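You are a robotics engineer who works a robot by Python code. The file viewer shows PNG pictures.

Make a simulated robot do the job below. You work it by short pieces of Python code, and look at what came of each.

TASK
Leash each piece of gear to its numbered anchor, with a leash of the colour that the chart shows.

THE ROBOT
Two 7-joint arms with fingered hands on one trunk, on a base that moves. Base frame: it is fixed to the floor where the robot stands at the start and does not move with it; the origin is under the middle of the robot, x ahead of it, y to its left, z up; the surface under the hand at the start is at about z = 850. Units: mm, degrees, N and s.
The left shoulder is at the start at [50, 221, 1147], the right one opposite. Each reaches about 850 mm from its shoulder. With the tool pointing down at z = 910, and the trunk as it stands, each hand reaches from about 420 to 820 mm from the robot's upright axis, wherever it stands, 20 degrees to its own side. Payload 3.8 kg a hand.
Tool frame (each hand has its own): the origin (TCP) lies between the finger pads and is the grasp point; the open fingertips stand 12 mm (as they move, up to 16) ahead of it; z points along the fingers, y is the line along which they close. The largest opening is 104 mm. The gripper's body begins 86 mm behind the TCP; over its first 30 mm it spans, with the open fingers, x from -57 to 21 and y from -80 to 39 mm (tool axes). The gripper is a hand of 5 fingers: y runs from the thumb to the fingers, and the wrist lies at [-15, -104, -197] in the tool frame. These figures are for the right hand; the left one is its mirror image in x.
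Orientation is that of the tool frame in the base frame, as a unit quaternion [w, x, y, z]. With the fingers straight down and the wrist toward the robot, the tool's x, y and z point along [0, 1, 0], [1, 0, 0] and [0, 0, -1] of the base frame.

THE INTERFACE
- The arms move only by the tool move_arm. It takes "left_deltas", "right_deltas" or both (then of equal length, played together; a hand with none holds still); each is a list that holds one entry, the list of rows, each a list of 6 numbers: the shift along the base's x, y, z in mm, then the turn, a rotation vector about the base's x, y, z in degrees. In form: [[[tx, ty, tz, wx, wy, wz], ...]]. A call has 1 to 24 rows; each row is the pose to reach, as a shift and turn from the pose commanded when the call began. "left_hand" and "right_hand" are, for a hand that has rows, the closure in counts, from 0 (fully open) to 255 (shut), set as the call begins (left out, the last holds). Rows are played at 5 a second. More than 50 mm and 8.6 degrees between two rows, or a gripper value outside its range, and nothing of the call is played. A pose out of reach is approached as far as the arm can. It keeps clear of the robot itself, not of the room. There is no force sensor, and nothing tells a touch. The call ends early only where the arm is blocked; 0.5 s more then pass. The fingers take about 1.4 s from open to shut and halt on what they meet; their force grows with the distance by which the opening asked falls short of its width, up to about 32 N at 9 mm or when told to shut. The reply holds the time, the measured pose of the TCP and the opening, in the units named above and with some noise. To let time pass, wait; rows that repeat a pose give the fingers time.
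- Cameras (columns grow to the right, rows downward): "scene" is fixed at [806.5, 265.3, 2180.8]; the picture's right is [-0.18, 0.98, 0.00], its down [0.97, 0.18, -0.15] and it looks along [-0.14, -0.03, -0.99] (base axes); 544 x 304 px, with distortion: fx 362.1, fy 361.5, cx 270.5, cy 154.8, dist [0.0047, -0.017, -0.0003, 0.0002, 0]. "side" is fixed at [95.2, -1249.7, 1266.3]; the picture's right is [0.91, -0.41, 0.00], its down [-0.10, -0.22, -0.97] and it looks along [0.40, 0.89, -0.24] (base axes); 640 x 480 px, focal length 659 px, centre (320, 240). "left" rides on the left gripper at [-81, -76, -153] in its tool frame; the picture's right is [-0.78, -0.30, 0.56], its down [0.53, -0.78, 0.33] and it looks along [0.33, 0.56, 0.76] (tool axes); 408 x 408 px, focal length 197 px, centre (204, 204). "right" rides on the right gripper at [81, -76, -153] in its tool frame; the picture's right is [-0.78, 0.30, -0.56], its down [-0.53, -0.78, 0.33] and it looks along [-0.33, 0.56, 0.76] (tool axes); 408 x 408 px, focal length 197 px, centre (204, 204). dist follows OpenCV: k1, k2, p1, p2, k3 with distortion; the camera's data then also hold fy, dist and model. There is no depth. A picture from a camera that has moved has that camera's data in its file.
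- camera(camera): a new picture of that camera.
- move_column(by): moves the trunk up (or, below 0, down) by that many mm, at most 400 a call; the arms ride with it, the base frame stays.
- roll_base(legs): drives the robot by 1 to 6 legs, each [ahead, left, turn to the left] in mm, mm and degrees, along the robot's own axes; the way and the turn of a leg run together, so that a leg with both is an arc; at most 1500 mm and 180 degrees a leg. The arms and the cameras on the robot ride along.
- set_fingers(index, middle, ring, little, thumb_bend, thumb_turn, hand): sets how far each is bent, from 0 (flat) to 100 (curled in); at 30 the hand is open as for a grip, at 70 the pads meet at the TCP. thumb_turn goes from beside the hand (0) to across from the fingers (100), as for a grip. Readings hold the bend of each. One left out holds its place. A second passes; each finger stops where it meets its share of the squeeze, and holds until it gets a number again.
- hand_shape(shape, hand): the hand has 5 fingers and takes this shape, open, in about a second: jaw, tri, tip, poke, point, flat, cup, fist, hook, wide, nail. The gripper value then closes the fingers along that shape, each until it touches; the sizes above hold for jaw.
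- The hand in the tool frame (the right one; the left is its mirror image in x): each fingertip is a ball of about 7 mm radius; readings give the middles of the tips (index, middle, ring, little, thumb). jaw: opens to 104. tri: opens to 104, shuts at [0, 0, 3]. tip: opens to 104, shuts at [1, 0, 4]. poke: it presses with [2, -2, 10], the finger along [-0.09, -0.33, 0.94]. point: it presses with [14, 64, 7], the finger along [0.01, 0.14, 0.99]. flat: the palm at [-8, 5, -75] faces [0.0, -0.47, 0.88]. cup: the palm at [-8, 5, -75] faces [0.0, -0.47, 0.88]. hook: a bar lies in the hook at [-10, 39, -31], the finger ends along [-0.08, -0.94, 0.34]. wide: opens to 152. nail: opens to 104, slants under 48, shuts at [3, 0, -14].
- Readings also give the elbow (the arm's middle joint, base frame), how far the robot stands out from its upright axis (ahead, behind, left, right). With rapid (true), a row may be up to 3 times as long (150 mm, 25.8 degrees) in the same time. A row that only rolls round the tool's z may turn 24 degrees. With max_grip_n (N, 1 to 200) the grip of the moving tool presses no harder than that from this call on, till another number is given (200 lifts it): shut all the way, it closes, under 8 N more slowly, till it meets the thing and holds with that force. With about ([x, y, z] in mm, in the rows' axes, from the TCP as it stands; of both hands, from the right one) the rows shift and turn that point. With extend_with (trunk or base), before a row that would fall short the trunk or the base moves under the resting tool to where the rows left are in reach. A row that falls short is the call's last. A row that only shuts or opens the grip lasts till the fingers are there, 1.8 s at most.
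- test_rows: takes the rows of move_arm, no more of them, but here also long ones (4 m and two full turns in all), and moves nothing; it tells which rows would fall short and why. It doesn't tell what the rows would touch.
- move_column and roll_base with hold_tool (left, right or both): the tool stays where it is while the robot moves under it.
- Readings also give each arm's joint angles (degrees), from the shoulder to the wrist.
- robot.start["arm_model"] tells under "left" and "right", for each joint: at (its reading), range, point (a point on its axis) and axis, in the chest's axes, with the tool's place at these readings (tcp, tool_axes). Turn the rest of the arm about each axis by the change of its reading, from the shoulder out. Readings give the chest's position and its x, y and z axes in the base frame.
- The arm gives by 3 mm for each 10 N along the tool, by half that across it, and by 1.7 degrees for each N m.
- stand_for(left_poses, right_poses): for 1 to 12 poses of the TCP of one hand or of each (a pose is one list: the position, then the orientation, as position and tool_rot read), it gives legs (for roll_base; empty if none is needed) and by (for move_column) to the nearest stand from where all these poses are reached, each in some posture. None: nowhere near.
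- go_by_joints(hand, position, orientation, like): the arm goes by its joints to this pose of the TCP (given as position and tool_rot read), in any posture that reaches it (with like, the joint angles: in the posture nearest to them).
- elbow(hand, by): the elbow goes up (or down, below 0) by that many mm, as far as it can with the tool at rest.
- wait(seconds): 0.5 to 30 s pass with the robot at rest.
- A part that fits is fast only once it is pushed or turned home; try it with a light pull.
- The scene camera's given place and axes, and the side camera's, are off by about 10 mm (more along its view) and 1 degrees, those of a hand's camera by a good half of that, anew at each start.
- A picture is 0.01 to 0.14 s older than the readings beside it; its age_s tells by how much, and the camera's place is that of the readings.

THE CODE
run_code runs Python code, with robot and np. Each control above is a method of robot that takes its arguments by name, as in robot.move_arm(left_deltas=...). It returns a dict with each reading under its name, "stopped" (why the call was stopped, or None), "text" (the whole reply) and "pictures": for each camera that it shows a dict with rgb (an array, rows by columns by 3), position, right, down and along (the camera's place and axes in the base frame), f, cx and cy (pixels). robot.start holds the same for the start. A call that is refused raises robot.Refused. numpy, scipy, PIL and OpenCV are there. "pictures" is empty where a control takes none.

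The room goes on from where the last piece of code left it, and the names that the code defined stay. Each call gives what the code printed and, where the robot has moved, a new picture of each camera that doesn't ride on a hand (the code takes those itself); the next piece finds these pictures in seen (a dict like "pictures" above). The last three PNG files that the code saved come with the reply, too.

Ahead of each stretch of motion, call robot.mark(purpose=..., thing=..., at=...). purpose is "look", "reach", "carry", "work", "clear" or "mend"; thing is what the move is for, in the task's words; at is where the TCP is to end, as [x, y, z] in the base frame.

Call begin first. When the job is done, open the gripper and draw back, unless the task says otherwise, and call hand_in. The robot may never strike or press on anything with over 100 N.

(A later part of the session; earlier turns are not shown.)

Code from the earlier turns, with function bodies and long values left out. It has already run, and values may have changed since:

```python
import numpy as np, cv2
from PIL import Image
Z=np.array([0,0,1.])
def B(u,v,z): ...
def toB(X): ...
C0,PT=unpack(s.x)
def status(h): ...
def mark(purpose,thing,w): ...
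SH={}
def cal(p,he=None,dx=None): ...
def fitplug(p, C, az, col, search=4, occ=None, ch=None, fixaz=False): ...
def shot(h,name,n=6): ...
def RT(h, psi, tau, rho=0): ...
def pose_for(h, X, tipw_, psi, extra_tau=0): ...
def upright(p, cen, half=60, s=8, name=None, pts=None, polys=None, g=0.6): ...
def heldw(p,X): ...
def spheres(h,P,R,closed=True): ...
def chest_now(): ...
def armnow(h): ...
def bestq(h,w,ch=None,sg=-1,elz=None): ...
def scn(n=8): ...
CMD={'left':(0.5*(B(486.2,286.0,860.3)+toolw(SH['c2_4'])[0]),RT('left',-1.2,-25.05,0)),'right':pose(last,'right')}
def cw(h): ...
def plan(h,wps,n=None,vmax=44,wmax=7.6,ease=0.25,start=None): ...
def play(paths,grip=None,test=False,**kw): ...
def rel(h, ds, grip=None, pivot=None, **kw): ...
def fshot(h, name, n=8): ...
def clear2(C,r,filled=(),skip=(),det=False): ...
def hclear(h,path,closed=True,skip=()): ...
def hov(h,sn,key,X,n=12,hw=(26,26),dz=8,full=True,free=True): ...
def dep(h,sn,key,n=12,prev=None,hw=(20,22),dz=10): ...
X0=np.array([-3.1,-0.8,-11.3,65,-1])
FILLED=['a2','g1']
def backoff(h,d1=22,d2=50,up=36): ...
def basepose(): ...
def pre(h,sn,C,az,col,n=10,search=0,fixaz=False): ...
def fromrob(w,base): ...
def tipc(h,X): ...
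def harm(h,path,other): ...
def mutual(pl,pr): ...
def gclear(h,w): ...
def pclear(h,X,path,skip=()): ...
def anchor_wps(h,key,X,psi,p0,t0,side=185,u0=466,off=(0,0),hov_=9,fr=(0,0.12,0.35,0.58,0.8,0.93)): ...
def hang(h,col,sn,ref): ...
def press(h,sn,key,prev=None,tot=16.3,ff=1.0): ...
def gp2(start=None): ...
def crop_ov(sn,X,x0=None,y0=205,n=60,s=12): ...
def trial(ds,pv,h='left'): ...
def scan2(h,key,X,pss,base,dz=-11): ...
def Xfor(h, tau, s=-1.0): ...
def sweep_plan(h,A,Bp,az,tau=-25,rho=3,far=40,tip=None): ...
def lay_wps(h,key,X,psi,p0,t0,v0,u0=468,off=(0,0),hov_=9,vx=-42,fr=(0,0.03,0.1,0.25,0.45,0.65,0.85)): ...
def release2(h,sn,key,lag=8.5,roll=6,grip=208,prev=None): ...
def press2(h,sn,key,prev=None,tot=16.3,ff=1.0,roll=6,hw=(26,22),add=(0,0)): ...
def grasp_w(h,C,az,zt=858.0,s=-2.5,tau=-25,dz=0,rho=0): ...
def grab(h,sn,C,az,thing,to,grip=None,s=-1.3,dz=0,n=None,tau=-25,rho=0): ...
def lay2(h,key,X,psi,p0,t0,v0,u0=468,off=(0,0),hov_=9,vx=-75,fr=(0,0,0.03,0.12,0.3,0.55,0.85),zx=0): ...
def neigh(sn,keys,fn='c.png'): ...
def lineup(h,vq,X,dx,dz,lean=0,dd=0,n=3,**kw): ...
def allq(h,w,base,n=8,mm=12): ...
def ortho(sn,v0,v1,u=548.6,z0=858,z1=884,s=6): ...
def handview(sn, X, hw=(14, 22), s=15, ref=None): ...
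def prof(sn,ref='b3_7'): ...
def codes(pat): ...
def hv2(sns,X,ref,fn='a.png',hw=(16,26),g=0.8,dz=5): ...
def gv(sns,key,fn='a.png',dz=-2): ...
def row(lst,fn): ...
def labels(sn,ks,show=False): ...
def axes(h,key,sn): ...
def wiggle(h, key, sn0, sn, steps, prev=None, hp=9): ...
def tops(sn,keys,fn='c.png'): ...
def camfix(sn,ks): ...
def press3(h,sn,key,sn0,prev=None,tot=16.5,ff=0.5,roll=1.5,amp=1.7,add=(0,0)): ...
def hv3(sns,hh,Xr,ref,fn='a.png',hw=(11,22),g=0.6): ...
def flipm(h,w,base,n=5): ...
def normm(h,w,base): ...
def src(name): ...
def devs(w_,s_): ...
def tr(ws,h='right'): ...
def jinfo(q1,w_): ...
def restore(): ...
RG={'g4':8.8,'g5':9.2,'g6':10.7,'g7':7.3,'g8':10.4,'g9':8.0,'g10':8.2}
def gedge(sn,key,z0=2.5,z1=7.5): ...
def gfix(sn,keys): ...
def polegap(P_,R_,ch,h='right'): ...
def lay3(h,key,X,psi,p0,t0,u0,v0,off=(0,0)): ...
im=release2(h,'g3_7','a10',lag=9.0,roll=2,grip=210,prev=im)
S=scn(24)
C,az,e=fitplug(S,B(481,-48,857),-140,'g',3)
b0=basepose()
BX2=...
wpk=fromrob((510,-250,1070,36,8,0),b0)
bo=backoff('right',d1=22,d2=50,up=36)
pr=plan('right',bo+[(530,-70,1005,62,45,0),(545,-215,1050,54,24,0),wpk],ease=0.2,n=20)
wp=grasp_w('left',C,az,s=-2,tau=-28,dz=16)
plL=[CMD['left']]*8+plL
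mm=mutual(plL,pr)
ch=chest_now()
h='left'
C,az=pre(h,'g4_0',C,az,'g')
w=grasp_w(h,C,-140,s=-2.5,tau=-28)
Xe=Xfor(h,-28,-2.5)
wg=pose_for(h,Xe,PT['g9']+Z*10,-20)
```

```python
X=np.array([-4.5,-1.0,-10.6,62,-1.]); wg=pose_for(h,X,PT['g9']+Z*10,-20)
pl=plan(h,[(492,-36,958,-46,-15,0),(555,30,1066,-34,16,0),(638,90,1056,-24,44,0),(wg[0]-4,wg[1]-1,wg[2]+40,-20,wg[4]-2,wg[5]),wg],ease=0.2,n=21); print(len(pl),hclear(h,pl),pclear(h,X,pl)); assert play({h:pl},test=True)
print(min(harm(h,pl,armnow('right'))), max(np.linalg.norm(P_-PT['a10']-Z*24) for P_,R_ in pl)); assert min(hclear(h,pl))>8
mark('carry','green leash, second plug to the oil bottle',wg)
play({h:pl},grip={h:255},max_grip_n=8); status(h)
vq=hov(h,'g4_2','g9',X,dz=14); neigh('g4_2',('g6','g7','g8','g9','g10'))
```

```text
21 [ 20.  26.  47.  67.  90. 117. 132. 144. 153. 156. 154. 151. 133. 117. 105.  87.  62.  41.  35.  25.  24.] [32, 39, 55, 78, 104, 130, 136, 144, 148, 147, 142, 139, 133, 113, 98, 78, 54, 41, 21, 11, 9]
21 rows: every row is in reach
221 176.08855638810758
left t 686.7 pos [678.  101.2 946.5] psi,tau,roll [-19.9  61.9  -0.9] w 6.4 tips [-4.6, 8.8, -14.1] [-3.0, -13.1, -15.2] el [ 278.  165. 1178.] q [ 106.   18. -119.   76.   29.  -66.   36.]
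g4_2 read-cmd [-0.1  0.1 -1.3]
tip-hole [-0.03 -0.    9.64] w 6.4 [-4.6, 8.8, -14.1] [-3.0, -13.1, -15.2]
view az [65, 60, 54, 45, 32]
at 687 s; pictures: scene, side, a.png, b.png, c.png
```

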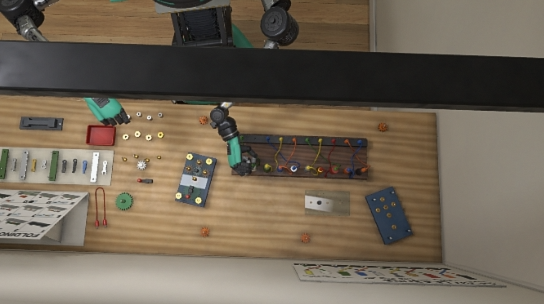

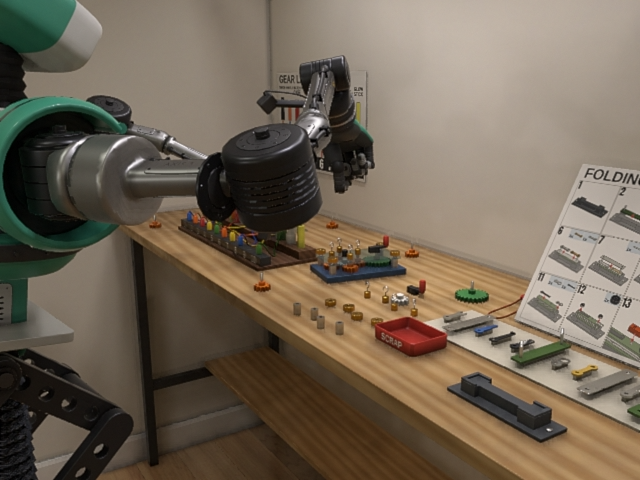

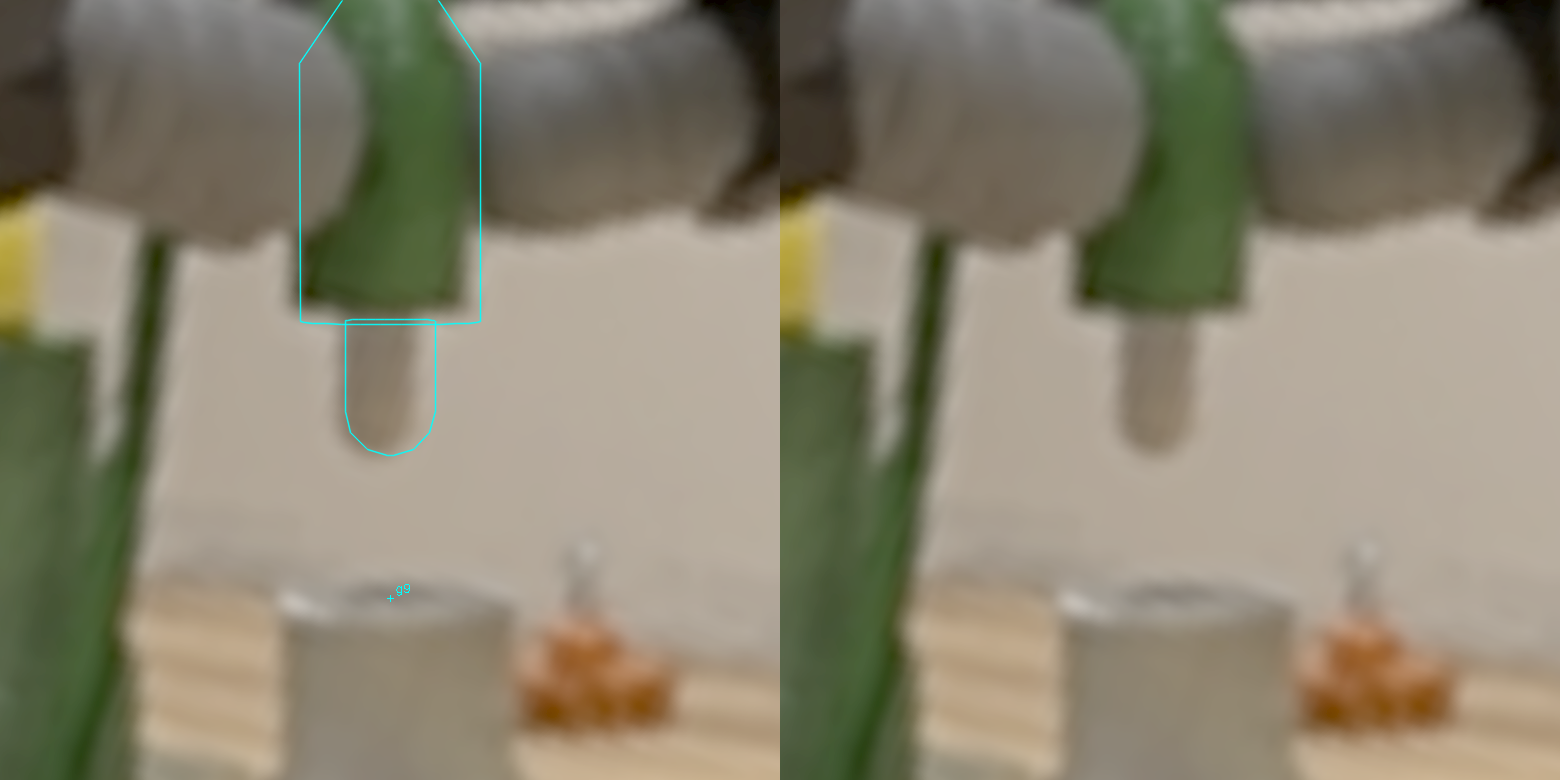

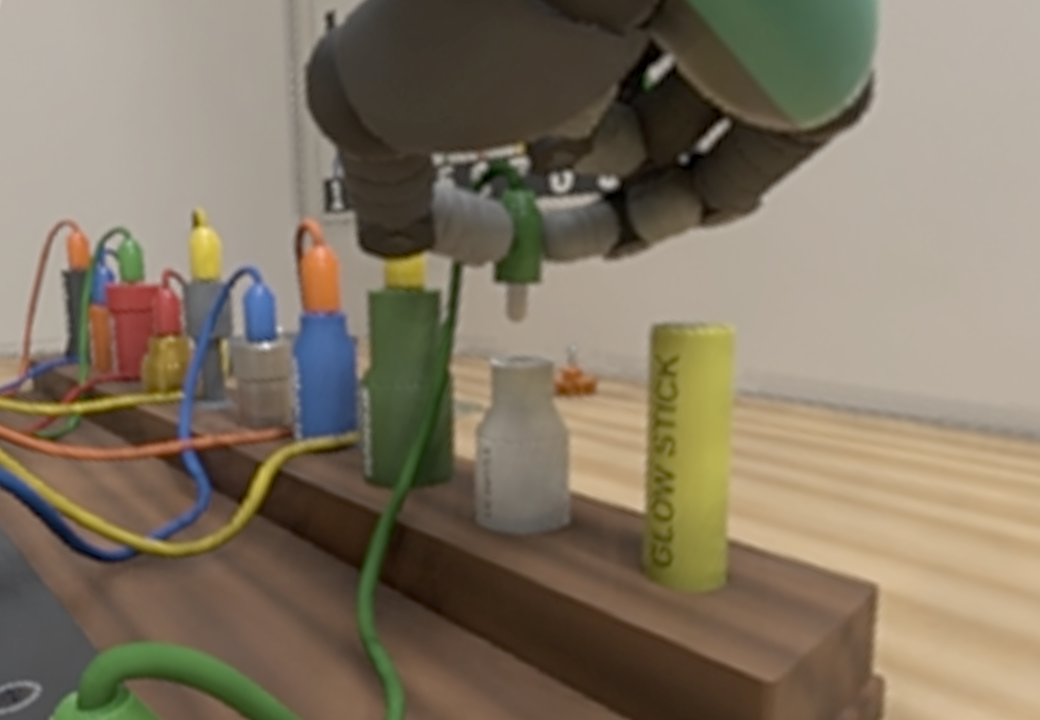

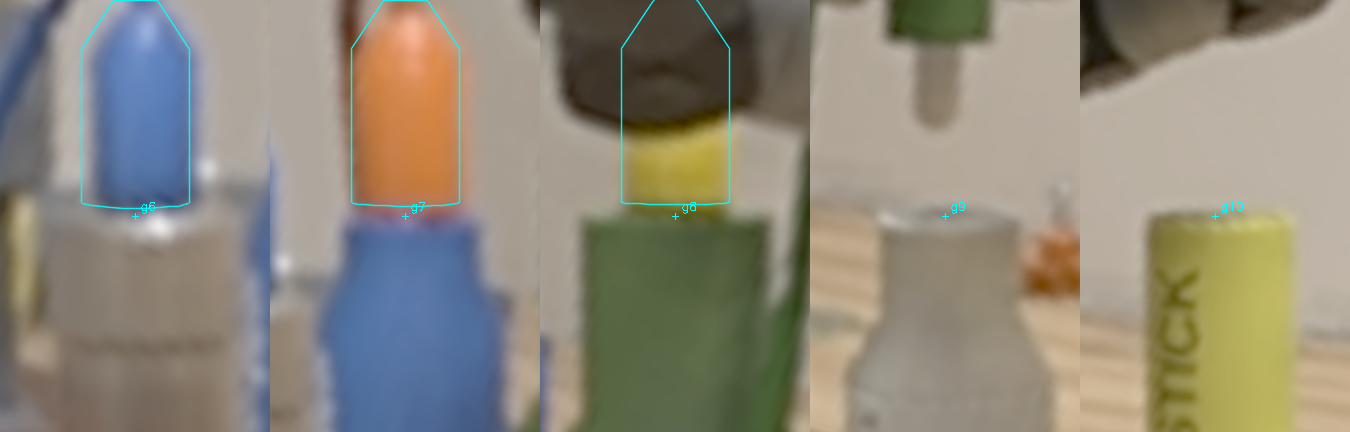

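```python
for sn,key in(('o2_3','g7'),('y4_3','g8'),('y4_4','g8'),('y4_2','g8'),('g4_2','g9')):
    a_,r_=axes(h,key,sn); F,dd_=heldw(SH[sn],X0); e=toB(F+10.3*dd_*(sn[0]=='g')+9*dd_*(sn[0]!='g')-PT[key]); c_,rs=gfix(sn,('g5','g6','g7','g8','g9','g10')); print(sn,'X0 depth %.2f fix %.2f z %.1f'%(e@a_,c_@a_,e[2]),c_.round(2),rs)
print([(k,tuple(map(float,gedge('g4_2',k)))) for k in('g5','g6','g7','g8','g9','g10')])
Image.fromarray(hv3(['b4_2','o2_2','y4_2','g4_1','g4_2'],'left',X0,'o2_2')).save('a.png')
print(labels('g4_2',range(6,11))[0],toB(cal(SH['g4_2'])['position']).round(1))
```

```text
o2_3 X0 depth -2.15 fix 0.14 z -1.7 [-0.46  0.65  0.  ] [('g6', 1.01), ('g7', 0.34), ('g8', 0.83), ('g9', 1.05), ('g10', 0.44)]
y4_3 X0 depth -1.60 fix 0.71 z -0.1 [0.3  0.74 0.  ] [('g8', 0.32), ('g9', 0.55), ('g10', 0.69)]
y4_4 X0 depth -2.57 fix 0.39 z -2.3 [0.41 0.13 0.  ] [('g6', -0.13), ('g7', -0.35), ('g8', -0.31), ('g9', -0.01), ('g10', 0.09)]
y4_2 X0 depth 0.50 fix -0.03 z 10.0 [-0.12  0.09  0.  ] [('g6', 0.17), ('g9', 0.09), ('g10', 0.14)]
g4_2 X0 depth -0.83 fix -0.01 z 9.9 [-0.37  0.36  0.  ] [('g5', 0.39), ('g7', 0.62), ('g10', 0.48)]
[('g5', (0.39, 9.58, 7.1, 68.0, 344.0)), ('g6', (0.54, 11.94, 2.6, 65.0, 299.0)), ('g7', (0.62, 7.79, 5.6, 60.0, 257.0)), ('g8', (1.01, 11.62, 8.4, 54.0, 216.0)), ('g9', (1.52, 8.88, 3.1, 45.0, 180.0)), ('g10', (0.48, 8.28, 3.8, 32.0, 150.0))]
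Traceback (most recent call last):
  File "code391", line 5, in <module>
    print(labels('g4_2',range(6,11))[0],toB(cal(SH['g4_2'])['position']).round(1))
          ~~~~~~^^^^^^^^^^^^^^^^^^^^
  File "code307", line 9, in labels
    return out,np.hstack(ims)
               ~~~~~~~~~^^^^^
ValueError: need at least one array to concatenate
at 687 s; pictures: a.png
```

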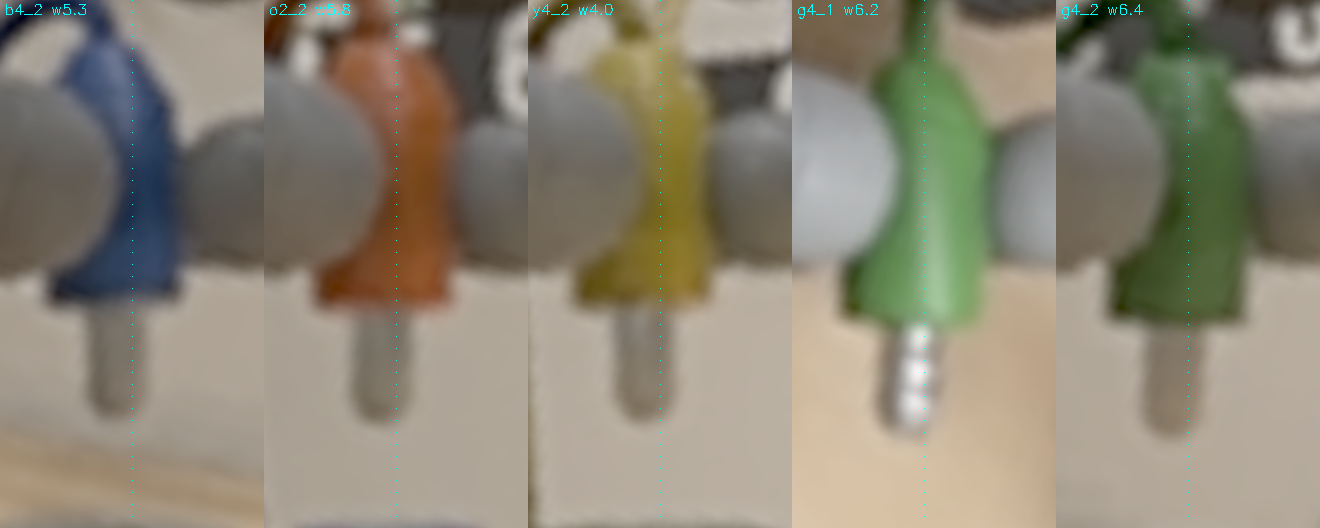

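```python
mark('work','green leash, plug into the oil bottle',pose_for(h,X,PT['g9']-Z*9,-20))
lineup(h,vq,X,1.7,-12.3,-1,-1.1,n=4,grip=255,max_grip_n=8)
im=dep(h,'g4_3','g9',n=16,hw=(26,22)); gv(('g4_2','g4_3'),'g9','b.png')
```

```text
g4_3 lag(read-cmd) [ 0.6 -0.8  1.3] w 6.2 [-4.6, 8.8, -14.1] [-2.4, -13.0, -14.9]
at 688 s; pictures: scene, side, a.png, b.png
```

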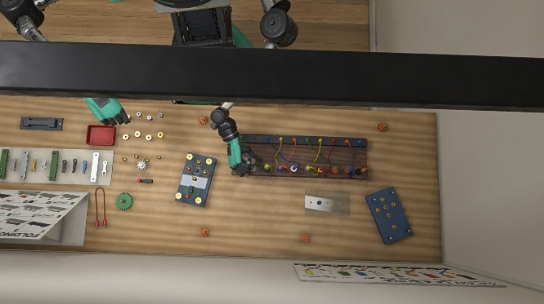

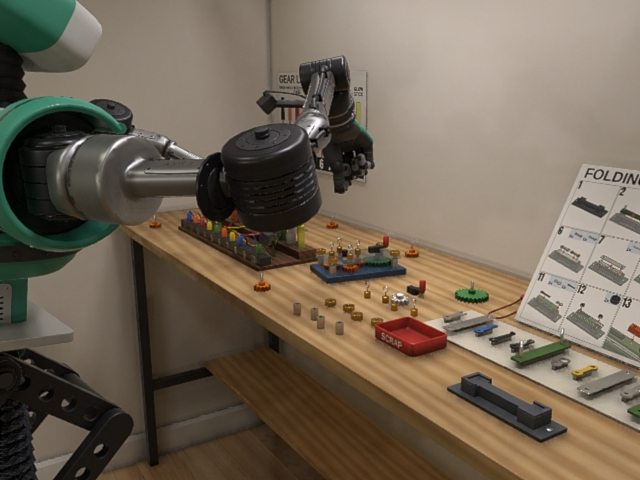

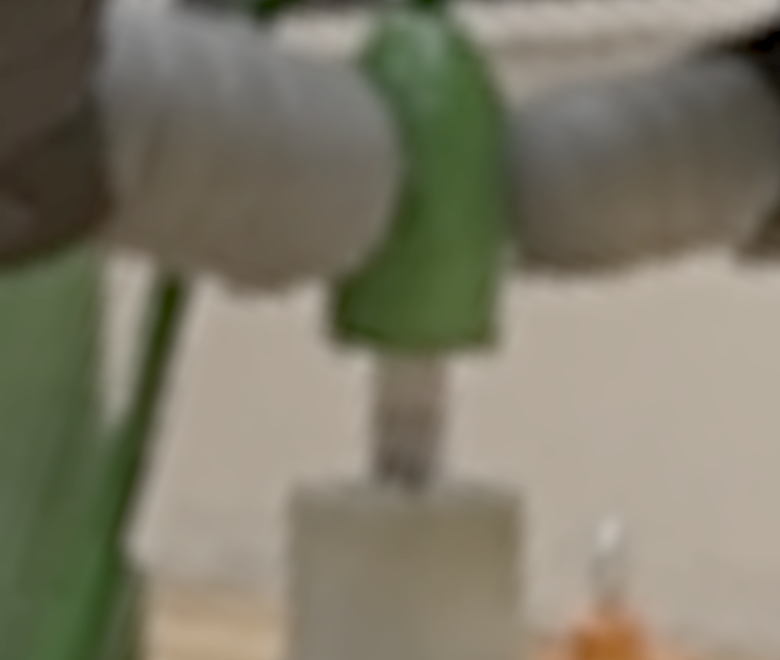

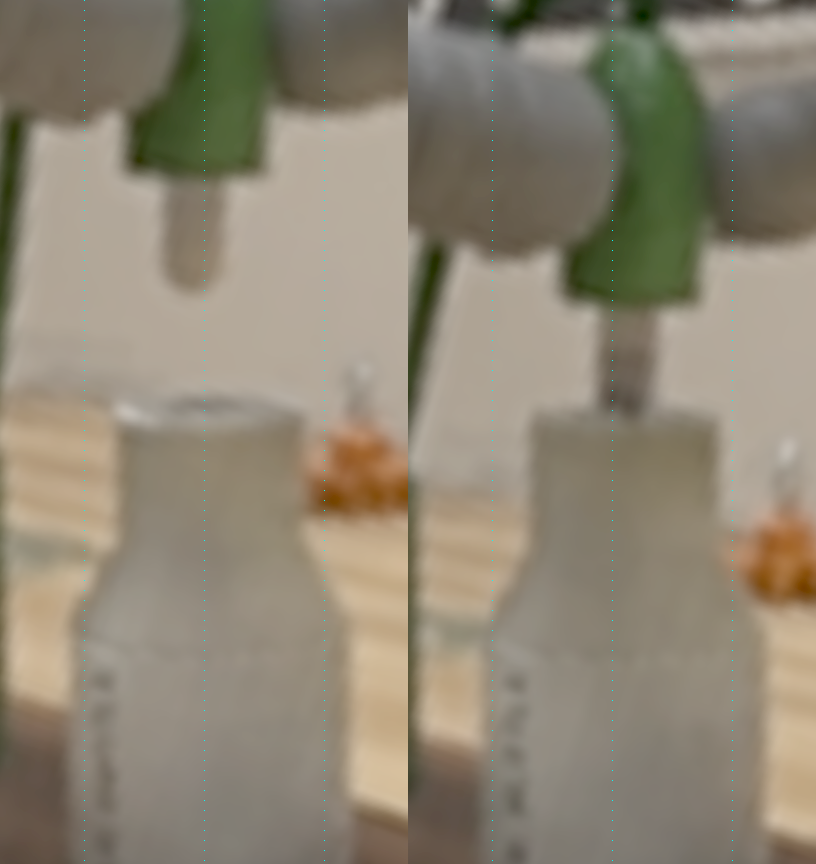

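```python
for sn,key in(('g4_2','g9'),('g4_3','g9')):
    a_,r_=axes(h,key,sn); F,dd_=heldw(SH[sn],X0); e=toB(F+10.3*dd_-PT[key]); c_,rs=gfix(sn,('g3','g4','g5','g6','g7','g8','g9','g10')[1:]); print(sn,'X0 depth %.2f fix %.2f z %.1f'%(e@a_,c_@a_,e[2]),c_.round(2),rs)
    print([(k,tuple(map(float,gedge(sn,k)))) for k in('g5','g6','g7','g8','g9','g10')])
shot(h,'g4_3b',32)
Image.fromarray(hv3(['g4_2','g4_3','g4_3b'],'left',X0,'o2_2',hw=(11,24))).save('a.png'); neigh('g4_3',('g5','g6','g7','g8','g9','g10'))
ims=[upright(cal(SH[sn]),PT['g9']+Z*3,(12,10),32,None,None,None,g=0.45)[0] for sn in('g4_2','g4_3b')]; Image.fromarray(np.hstack(ims)).save('b.png')
```

```text
g4_2 X0 depth -0.83 fix -0.01 z 9.9 [-0.37  0.36  0.  ] [('g5', 0.39), ('g7', 0.62), ('g10', 0.48)]
[('g5', (0.39, 9.58, 7.1, 68.0, 344.0)), ('g6', (0.54, 11.94, 2.6, 65.0, 299.0)), ('g7', (0.62, 7.79, 5.6, 60.0, 257.0)), ('g8', (1.01, 11.62, 8.4, 54.0, 216.0)), ('g9', (1.52, 8.88, 3.1, 45.0, 180.0)), ('g10', (0.48, 8.28, 3.8, 32.0, 150.0))]
g4_3 X0 depth -2.12 fix 2.33 z -1.0 [1.09 2.19 0.  ] [('g4', -0.76), ('g5', -0.19), ('g7', 0.51), ('g8', 0.25), ('g9', 1.0), ('g10', 1.09)]
[('g5', (-0.19, 9.53, 6.5, 69.0, 346.0)), ('g6', (-0.16, 13.18, 3.5, 65.0, 302.0)), ('g7', (0.51, 7.82, 5.2, 61.0, 259.0)), ('g8', (0.25, 10.78, 8.0, 55.0, 218.0)), ('g9', (1.0, 7.92, 5.8, 46.0, 181.0)), ('g10', (1.09, 8.35, 7.5, 33.0, 150.0))]
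view az [69, 65, 61, 55, 46, 33]
at 688 s; pictures: a.png, c.png, b.png
```

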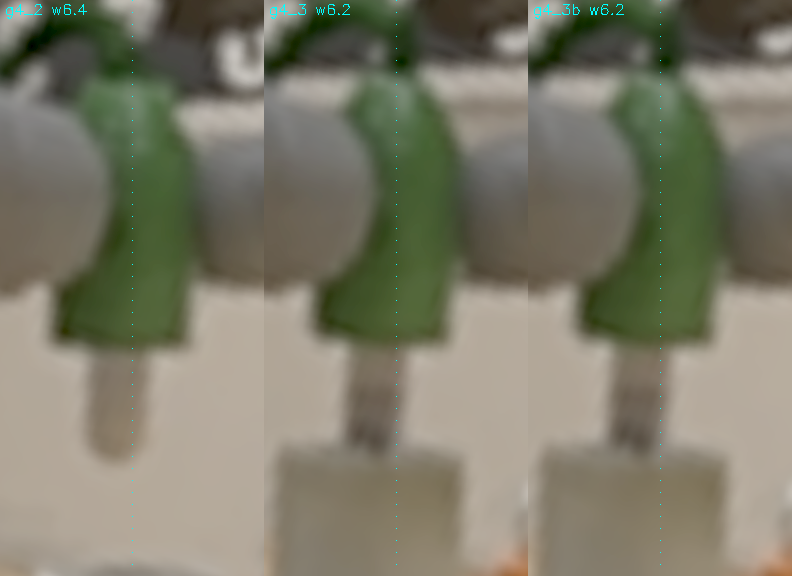

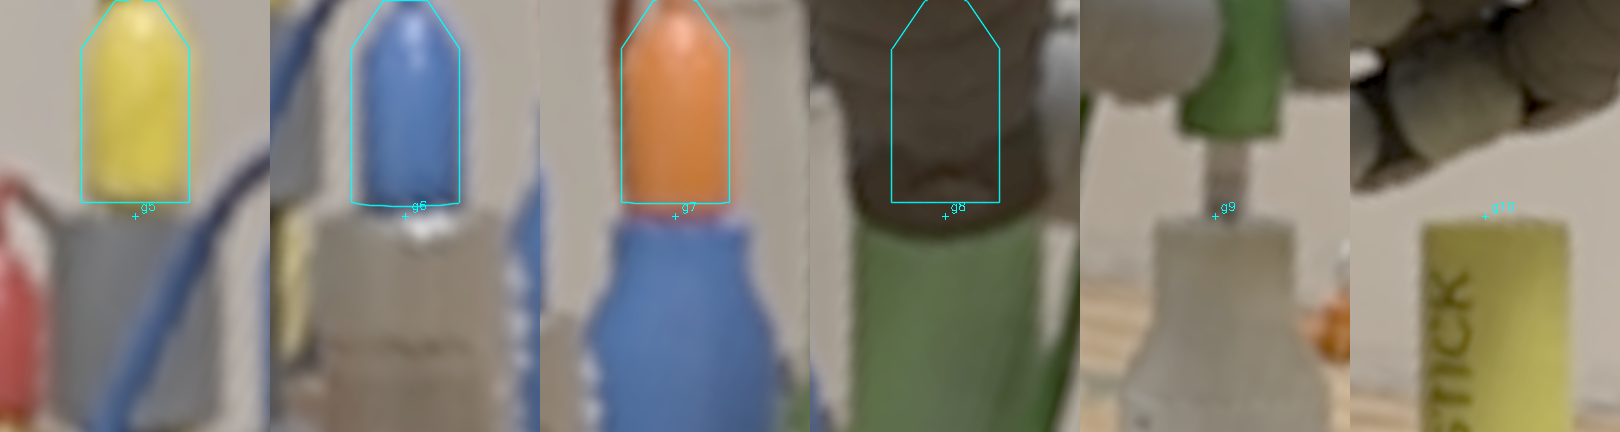

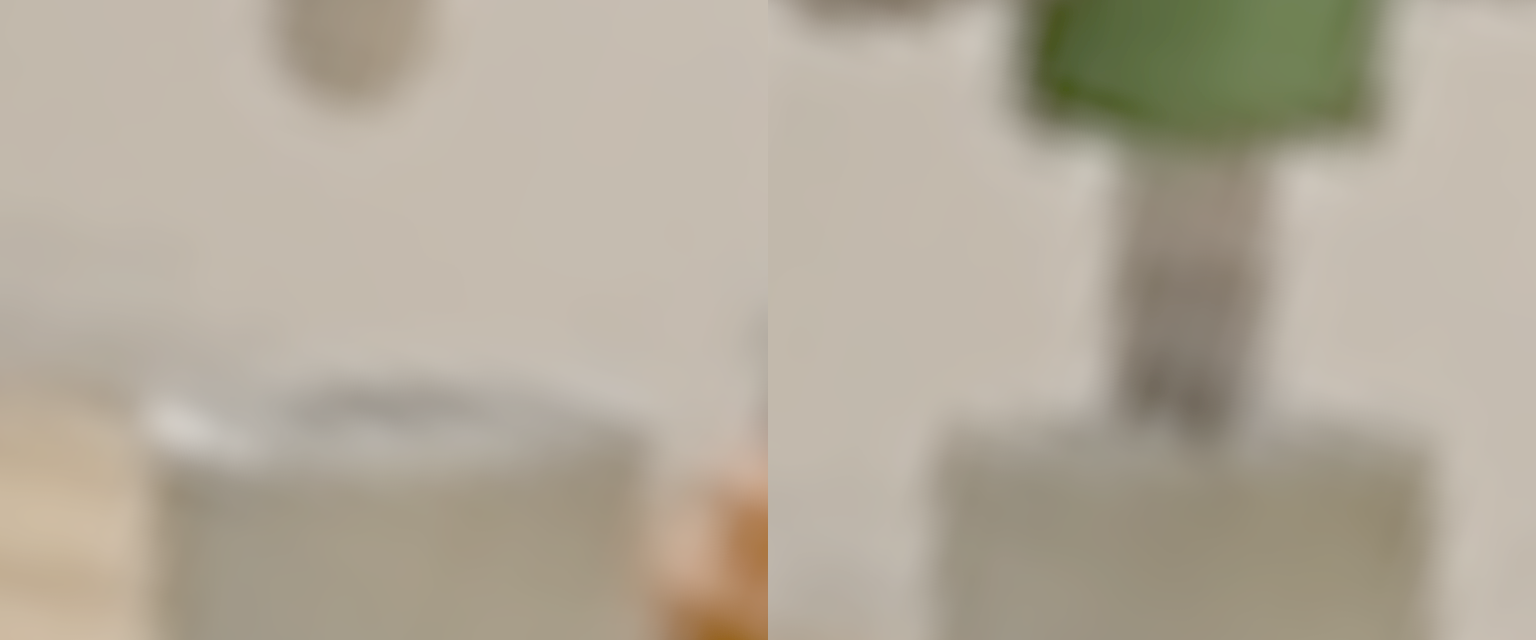

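```python
def farshift(sn,ref,Pw,hw=(30,22),s=3):
    ims=[]
    for x in(ref,sn):
        q=cal(SH[x]); im_=upright(q,Pw,hw,s,None,None,None,g=1.0)[0].astype(np.float32); ims.append((im_[...,0]-im_[...,2])/(im_.sum(2)+30)*300)
    a,b=[x-x.mean() for x in ims]; M=np.eye(2,3,dtype=np.float32)
    try: cc,M=cv2.findTransformECC(a,b,M,cv2.MOTION_TRANSLATION,(3,100,1e-5),None,3)
    except Exception: return None
    return M[0,2]/s,cc
COG=B(915,287,862)
fr=['o2_2','o2_3','y4_2','y4_3','y4_4','g4_2','g4_3','g4_3b']
Image.fromarray(np.hstack([upright(cal(SH[x]),COG,(30,30),3,None,{'c':COG},None,g=0.7)[0] for x in fr])).save('a.png')
for sn in fr:
    d=toB(COG-cal(SH[sn])['position']); print(sn,farshift(sn,'g4_2',COG,(24,16)),round(np.degrees(np.arctan2(d[1],d[0])),1),round(np.hypot(*d[:2])))
Image.fromarray(np.vstack([upright(cal(SH[x]),PT['g9'],(200,60),3.5,None,None,None,g=0.7)[0] for x in('y4_4','g4_3b')])).save('b.png')
```

```text
o2_2 None 32.0 433
o2_3 None 32.1 435
y4_2 (np.float32(-1.5148673), 0.9452353525556311) 35.2 462
y4_3 (np.float32(-1.4239134), 0.961427795413628) 35.4 464
y4_4 (np.float32(-1.8722591), 0.9640224729144161) 35.3 465
g4_2 (np.float32(6.222501e-09), 1.0000000405049054) 41.2 491
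g4_3 (np.float32(0.21599574), 0.9658075683465666) 41.5 492
g4_3b (np.float32(0.20368035), 0.96606482171387) 41.5 492
at 688 s; pictures: a.png, b.png
```

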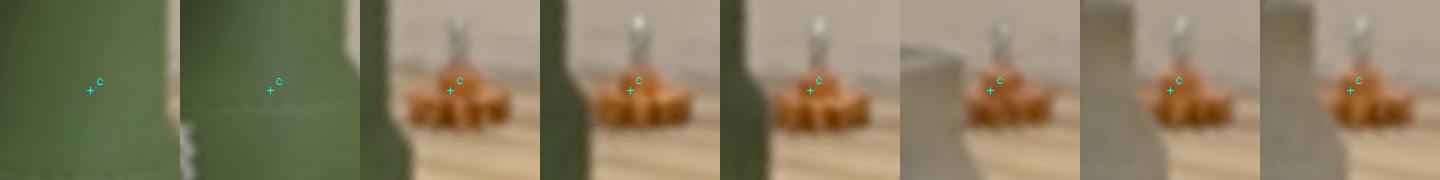

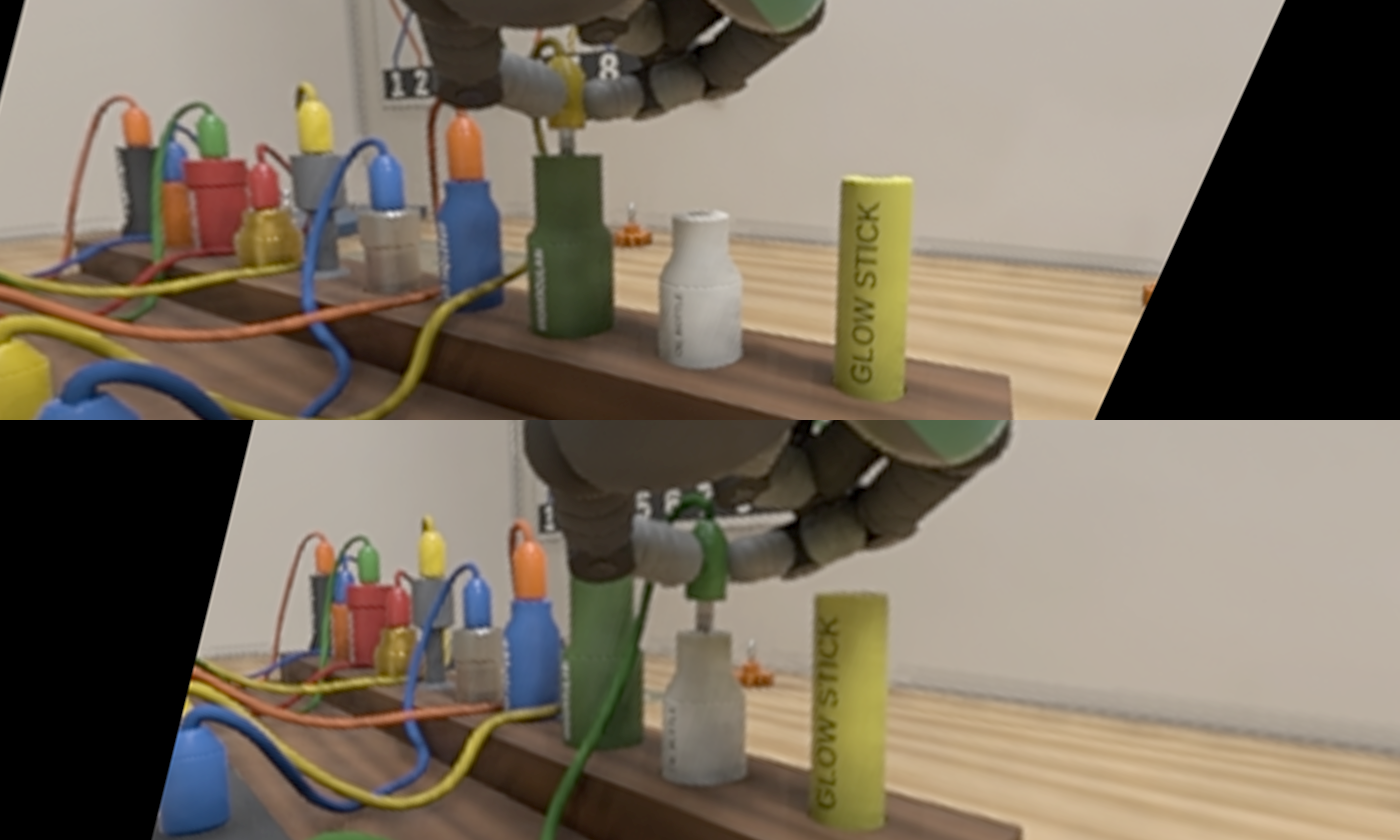

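```python
a_,r_=axes(h,'g9','g4_3'); sh=-a_*1.2-r_*0.1
mark('mend','green leash plug into the oil bottle',np.array(cw(h)[:3])+sh-[0,0,0.4])
rel(h,[tuple(sh*0.3+Z*2.8),tuple(sh+Z*3.0)],grip=255,max_grip_n=8)
im=dep(h,'g4_4','g9',n=24,hw=(26,22)); Image.fromarray(hv3(['g4_2','g4_3','g4_4'],'left',X0,'o2_2',hw=(11,24))).save('b.png')
for sn in('g4_4',):
    F,dd_=heldw(SH[sn],X0); e=toB(F+10.3*dd_-PT['g9']); c_,rs=gfix(sn,('g4','g5','g6','g7','g8','g9','g10')); print(sn,'X0 depth %.2f fix %.2f z %.1f'%(e@a_,c_@a_,e[2]),c_.round(2),rs,farshift(sn,'g4_2',COG,(24,16)))
```

```text
g4_4 lag(read-cmd) [ 0.9  0.2 -0.5] w 6.2 [-4.6, 8.8, -14.1] [-2.9, -13.6, -15.1]
g4_4 X0 depth -2.35 fix 1.98 z 0.1 [1.02 1.77 0.  ] [('g4', -0.82), ('g5', -0.2), ('g7', 0.31), ('g8', -0.02), ('g9', 0.92), ('g10', 0.71)] (np.float32(-0.04672469), 0.9609874525825323)
at 688 s; pictures: scene, side, a.png, b.png
```

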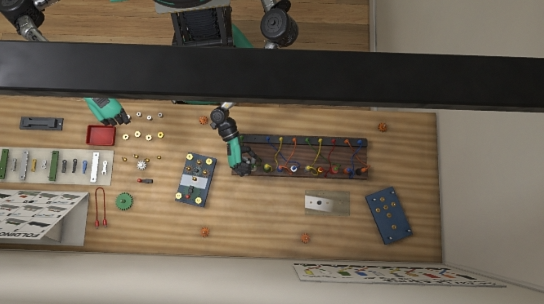

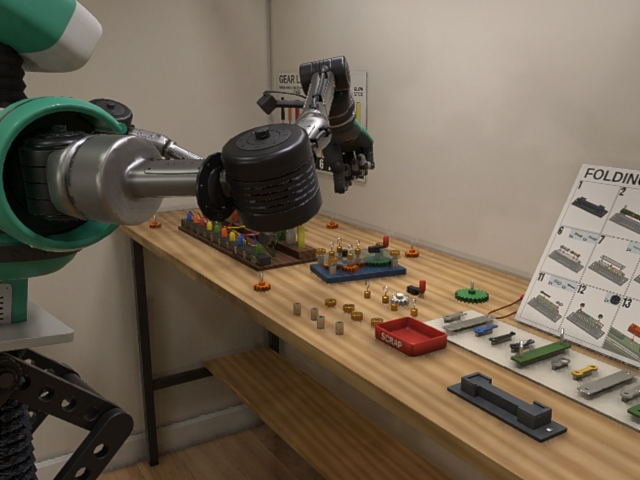

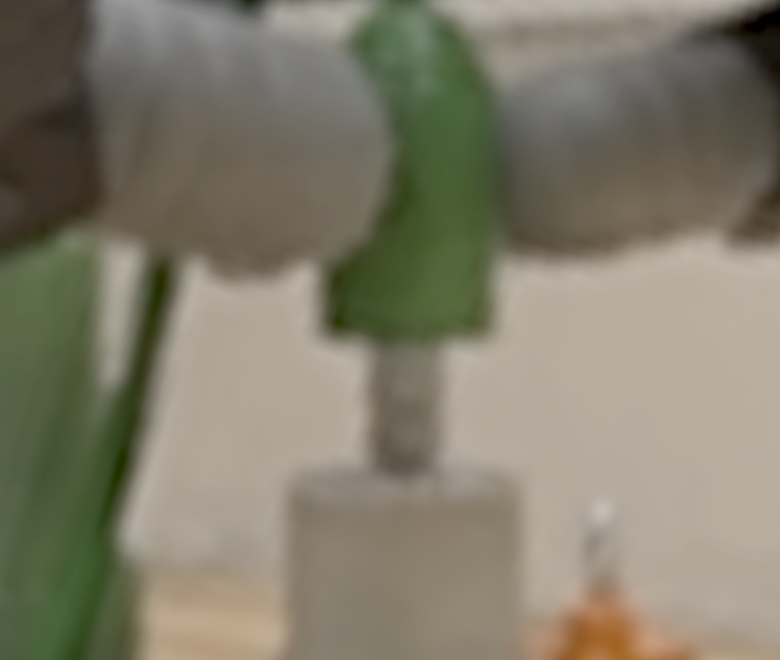

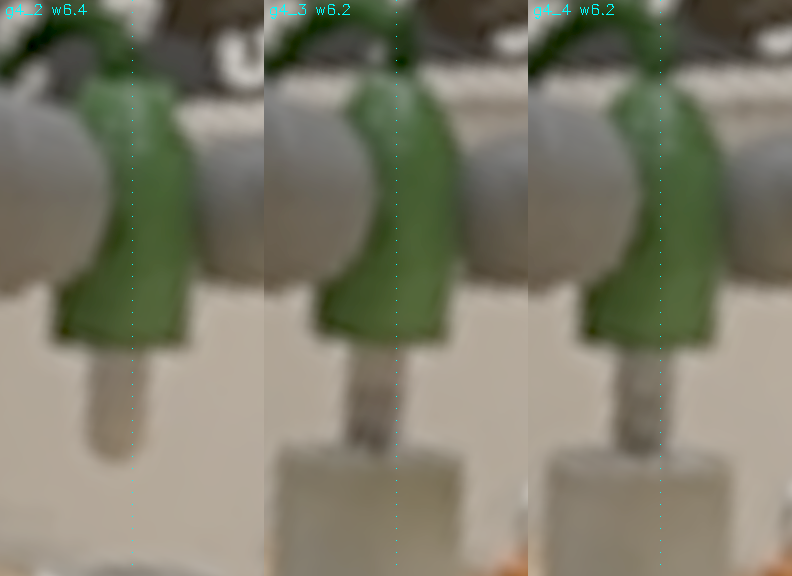

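```python
sh=-a_*0.6
rel(h,[tuple(sh+Z*0.2),tuple(sh-Z*1.4),tuple(sh-Z*2.8)],grip=255,max_grip_n=8)
im=dep(h,'g4_5','g9',n=24,prev=im,hw=(26,22)); Image.fromarray(hv3(['g4_2','g4_3','g4_4','g4_5'],'left',X0,'o2_2',hw=(11,24))).save('b.png')
for sn in('g4_5',):
    F,dd_=heldw(SH[sn],X0); e=toB(F+10.3*dd_-PT['g9']); c_,rs=gfix(sn,('g4','g5','g6','g7','g8','g9','g10')); print(sn,'X0 depth %.2f fix %.2f z %.1f'%(e@a_,c_@a_,e[2]),c_.round(2),rs,farshift(sn,'g4_2',COG,(24,16)))
```

```text
g4_5 lag(read-cmd) [0.5 0.6 0.9] w 6.3 [-4.6, 8.8, -14.1] [-2.9, -13.6, -15.1]
g4_5 X0 depth -3.02 fix 1.02 z -1.3 [0.66 0.78 0.  ] [('g4', -0.58), ('g5', -0.36), ('g7', 0.22), ('g9', -0.15), ('g10', 0.39)] (np.float32(0.18922214), 0.9687281782267722)
at 689 s; pictures: scene, side, a.png, b.png
```

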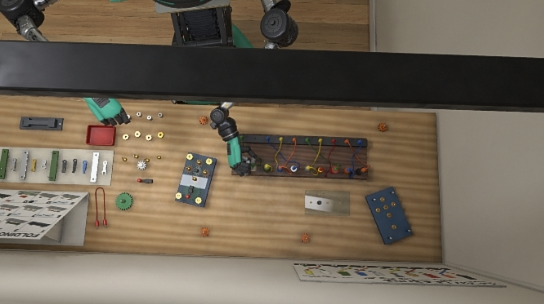

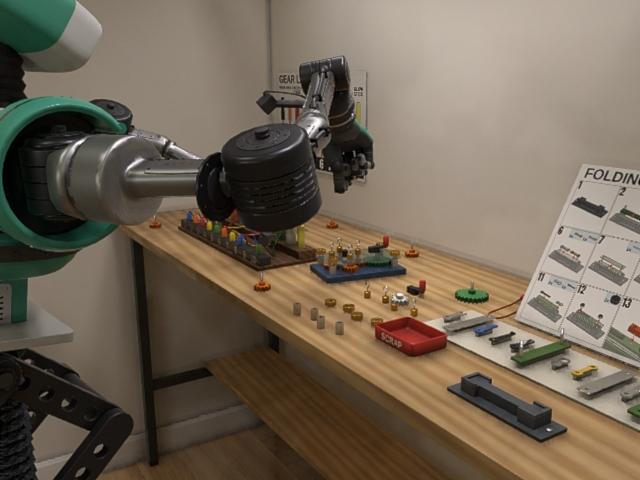

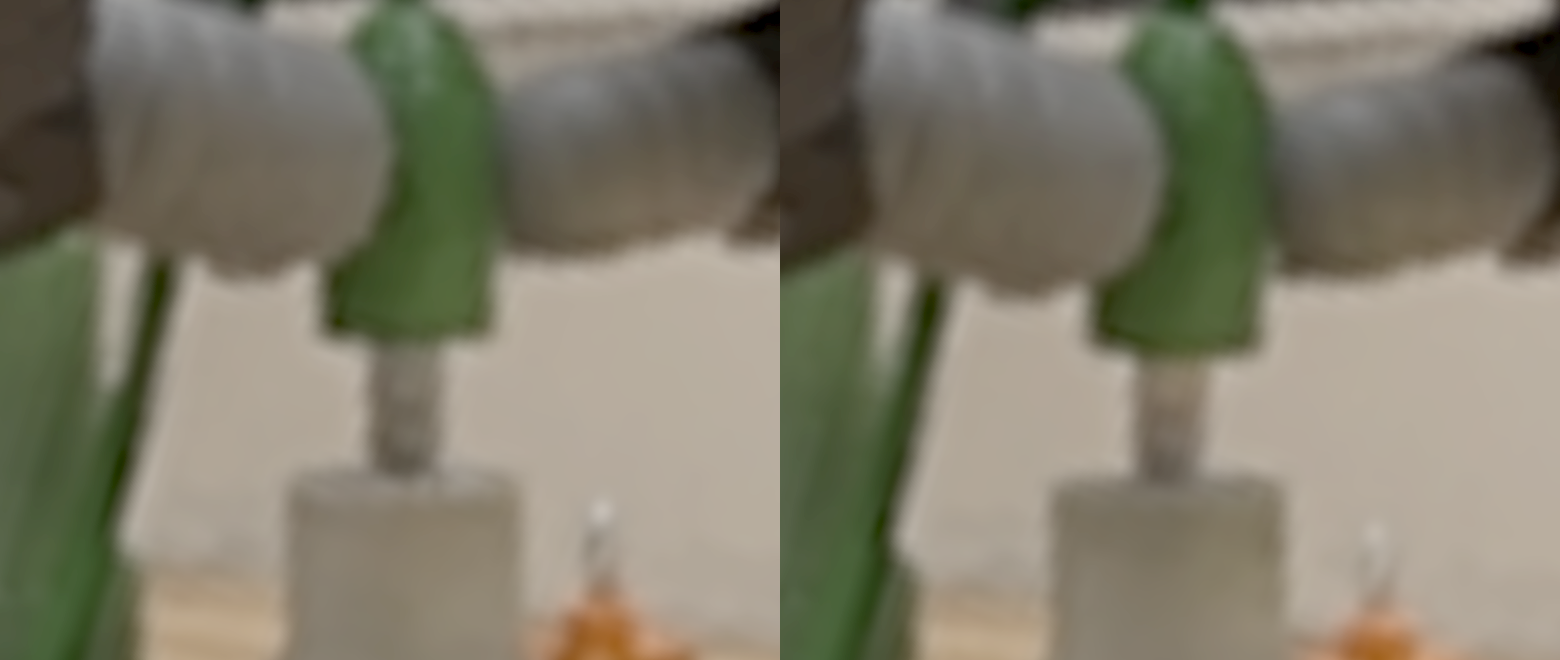

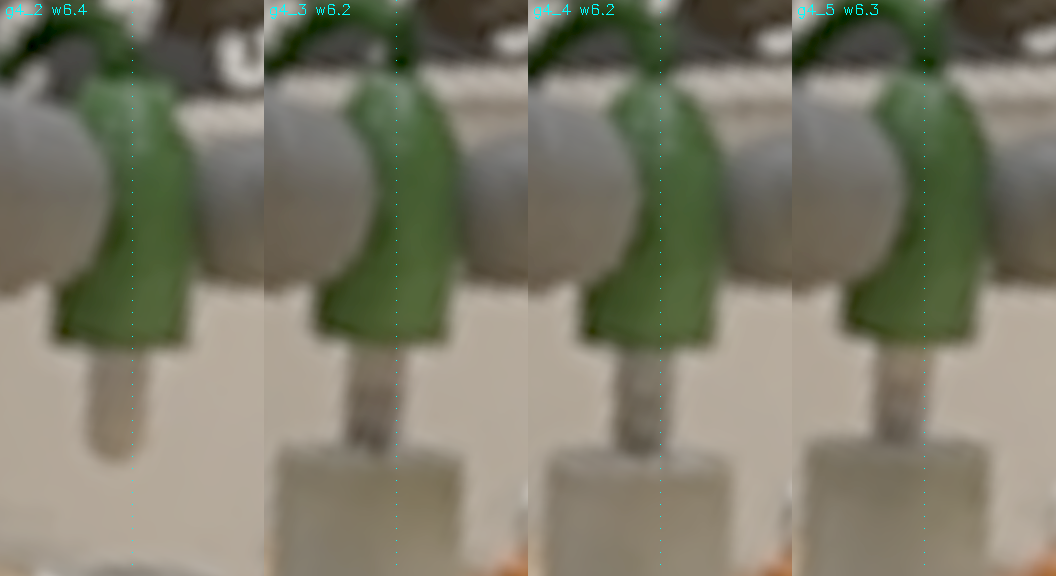

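```python
gv(('g4_2','g4_4','g4_5'),'g9','a.png',dz=-8)
for sn in('g4_2','g4_3','g4_4','g4_5'):
    RG['g9']=8.0; a1=gedge(sn,'g9'); RG['g9']=11.5; a2=gedge(sn,'g9',24,32); RG['g9']=8.0; print(sn,a1,a2,gedge(sn,'g10'),gedge(sn,'g10',35,45))
```

```text
g4_2 (np.float64(1.52), np.float64(8.88), np.float64(3.1), 45, 180) (np.float64(1.78), np.float64(10.62), np.float64(2.1), 45, 180) (np.float64(0.48), np.float64(8.28), np.float64(3.8), 32, 150) (np.float64(0.59), np.float64(8.38), np.float64(5.2), 32, 150)
g4_3 (np.float64(1.0), np.float64(7.92), np.float64(5.8), 46, 181) (np.float64(1.02), np.float64(12.02), np.float64(3.0), 46, 181) (np.float64(1.09), np.float64(8.35), np.float64(7.5), 33, 150) (np.float64(1.07), np.float64(8.44), np.float64(4.6), 33, 150)
g4_4 (np.float64(0.92), np.float64(7.95), np.float64(5.3), 46, 181) (np.float64(0.77), np.float64(12.05), np.float64(2.8), 46, 181) (np.float64(0.71), np.float64(8.32), np.float64(6.6), 33, 151) (np.float64(0.77), np.float64(8.39), np.float64(5.6), 33, 151)
g4_5 (np.float64(-0.15), np.float64(7.89), np.float64(6.2), 45, 182) (np.float64(0.07), np.float64(11.98), np.float64(2.3), 45, 182) (np.float64(0.39), np.float64(8.33), np.float64(7.4), 32, 151) (np.float64(0.49), np.float64(8.37), np.float64(5.3), 32, 151)
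at 689 s; pictures: a.png
```

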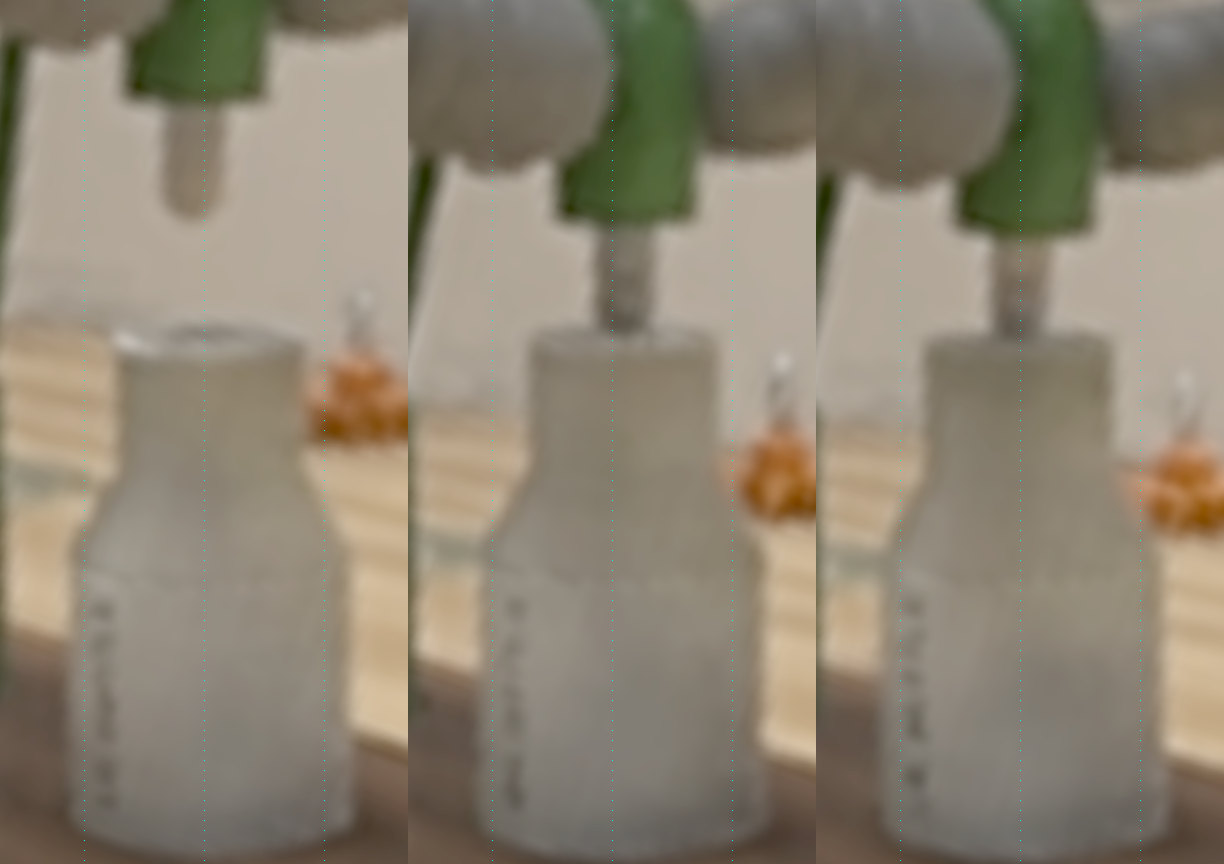

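```python
mark('work','green leash, press plug home in the oil bottle',np.array(cw(h)[:3])-[0,0,16])
im=press3(h,'g4_6','g9','g4_5',prev=im,tot=16.2,ff=0.5,roll=2.0,add=(0.2,0)); gv(('g4_2','g4_5','g4_6'),'g9','b.png')
```

```text
g4_6 lag(read-cmd) [0.2 0.4 7.2] w 3.9 [-2.9, 8.9, -12.9] [-1.0, -10.9, -15.9]
camera below top -2.4 roll -3.9
at 692 s; pictures: scene, side, a.png, b.png
```

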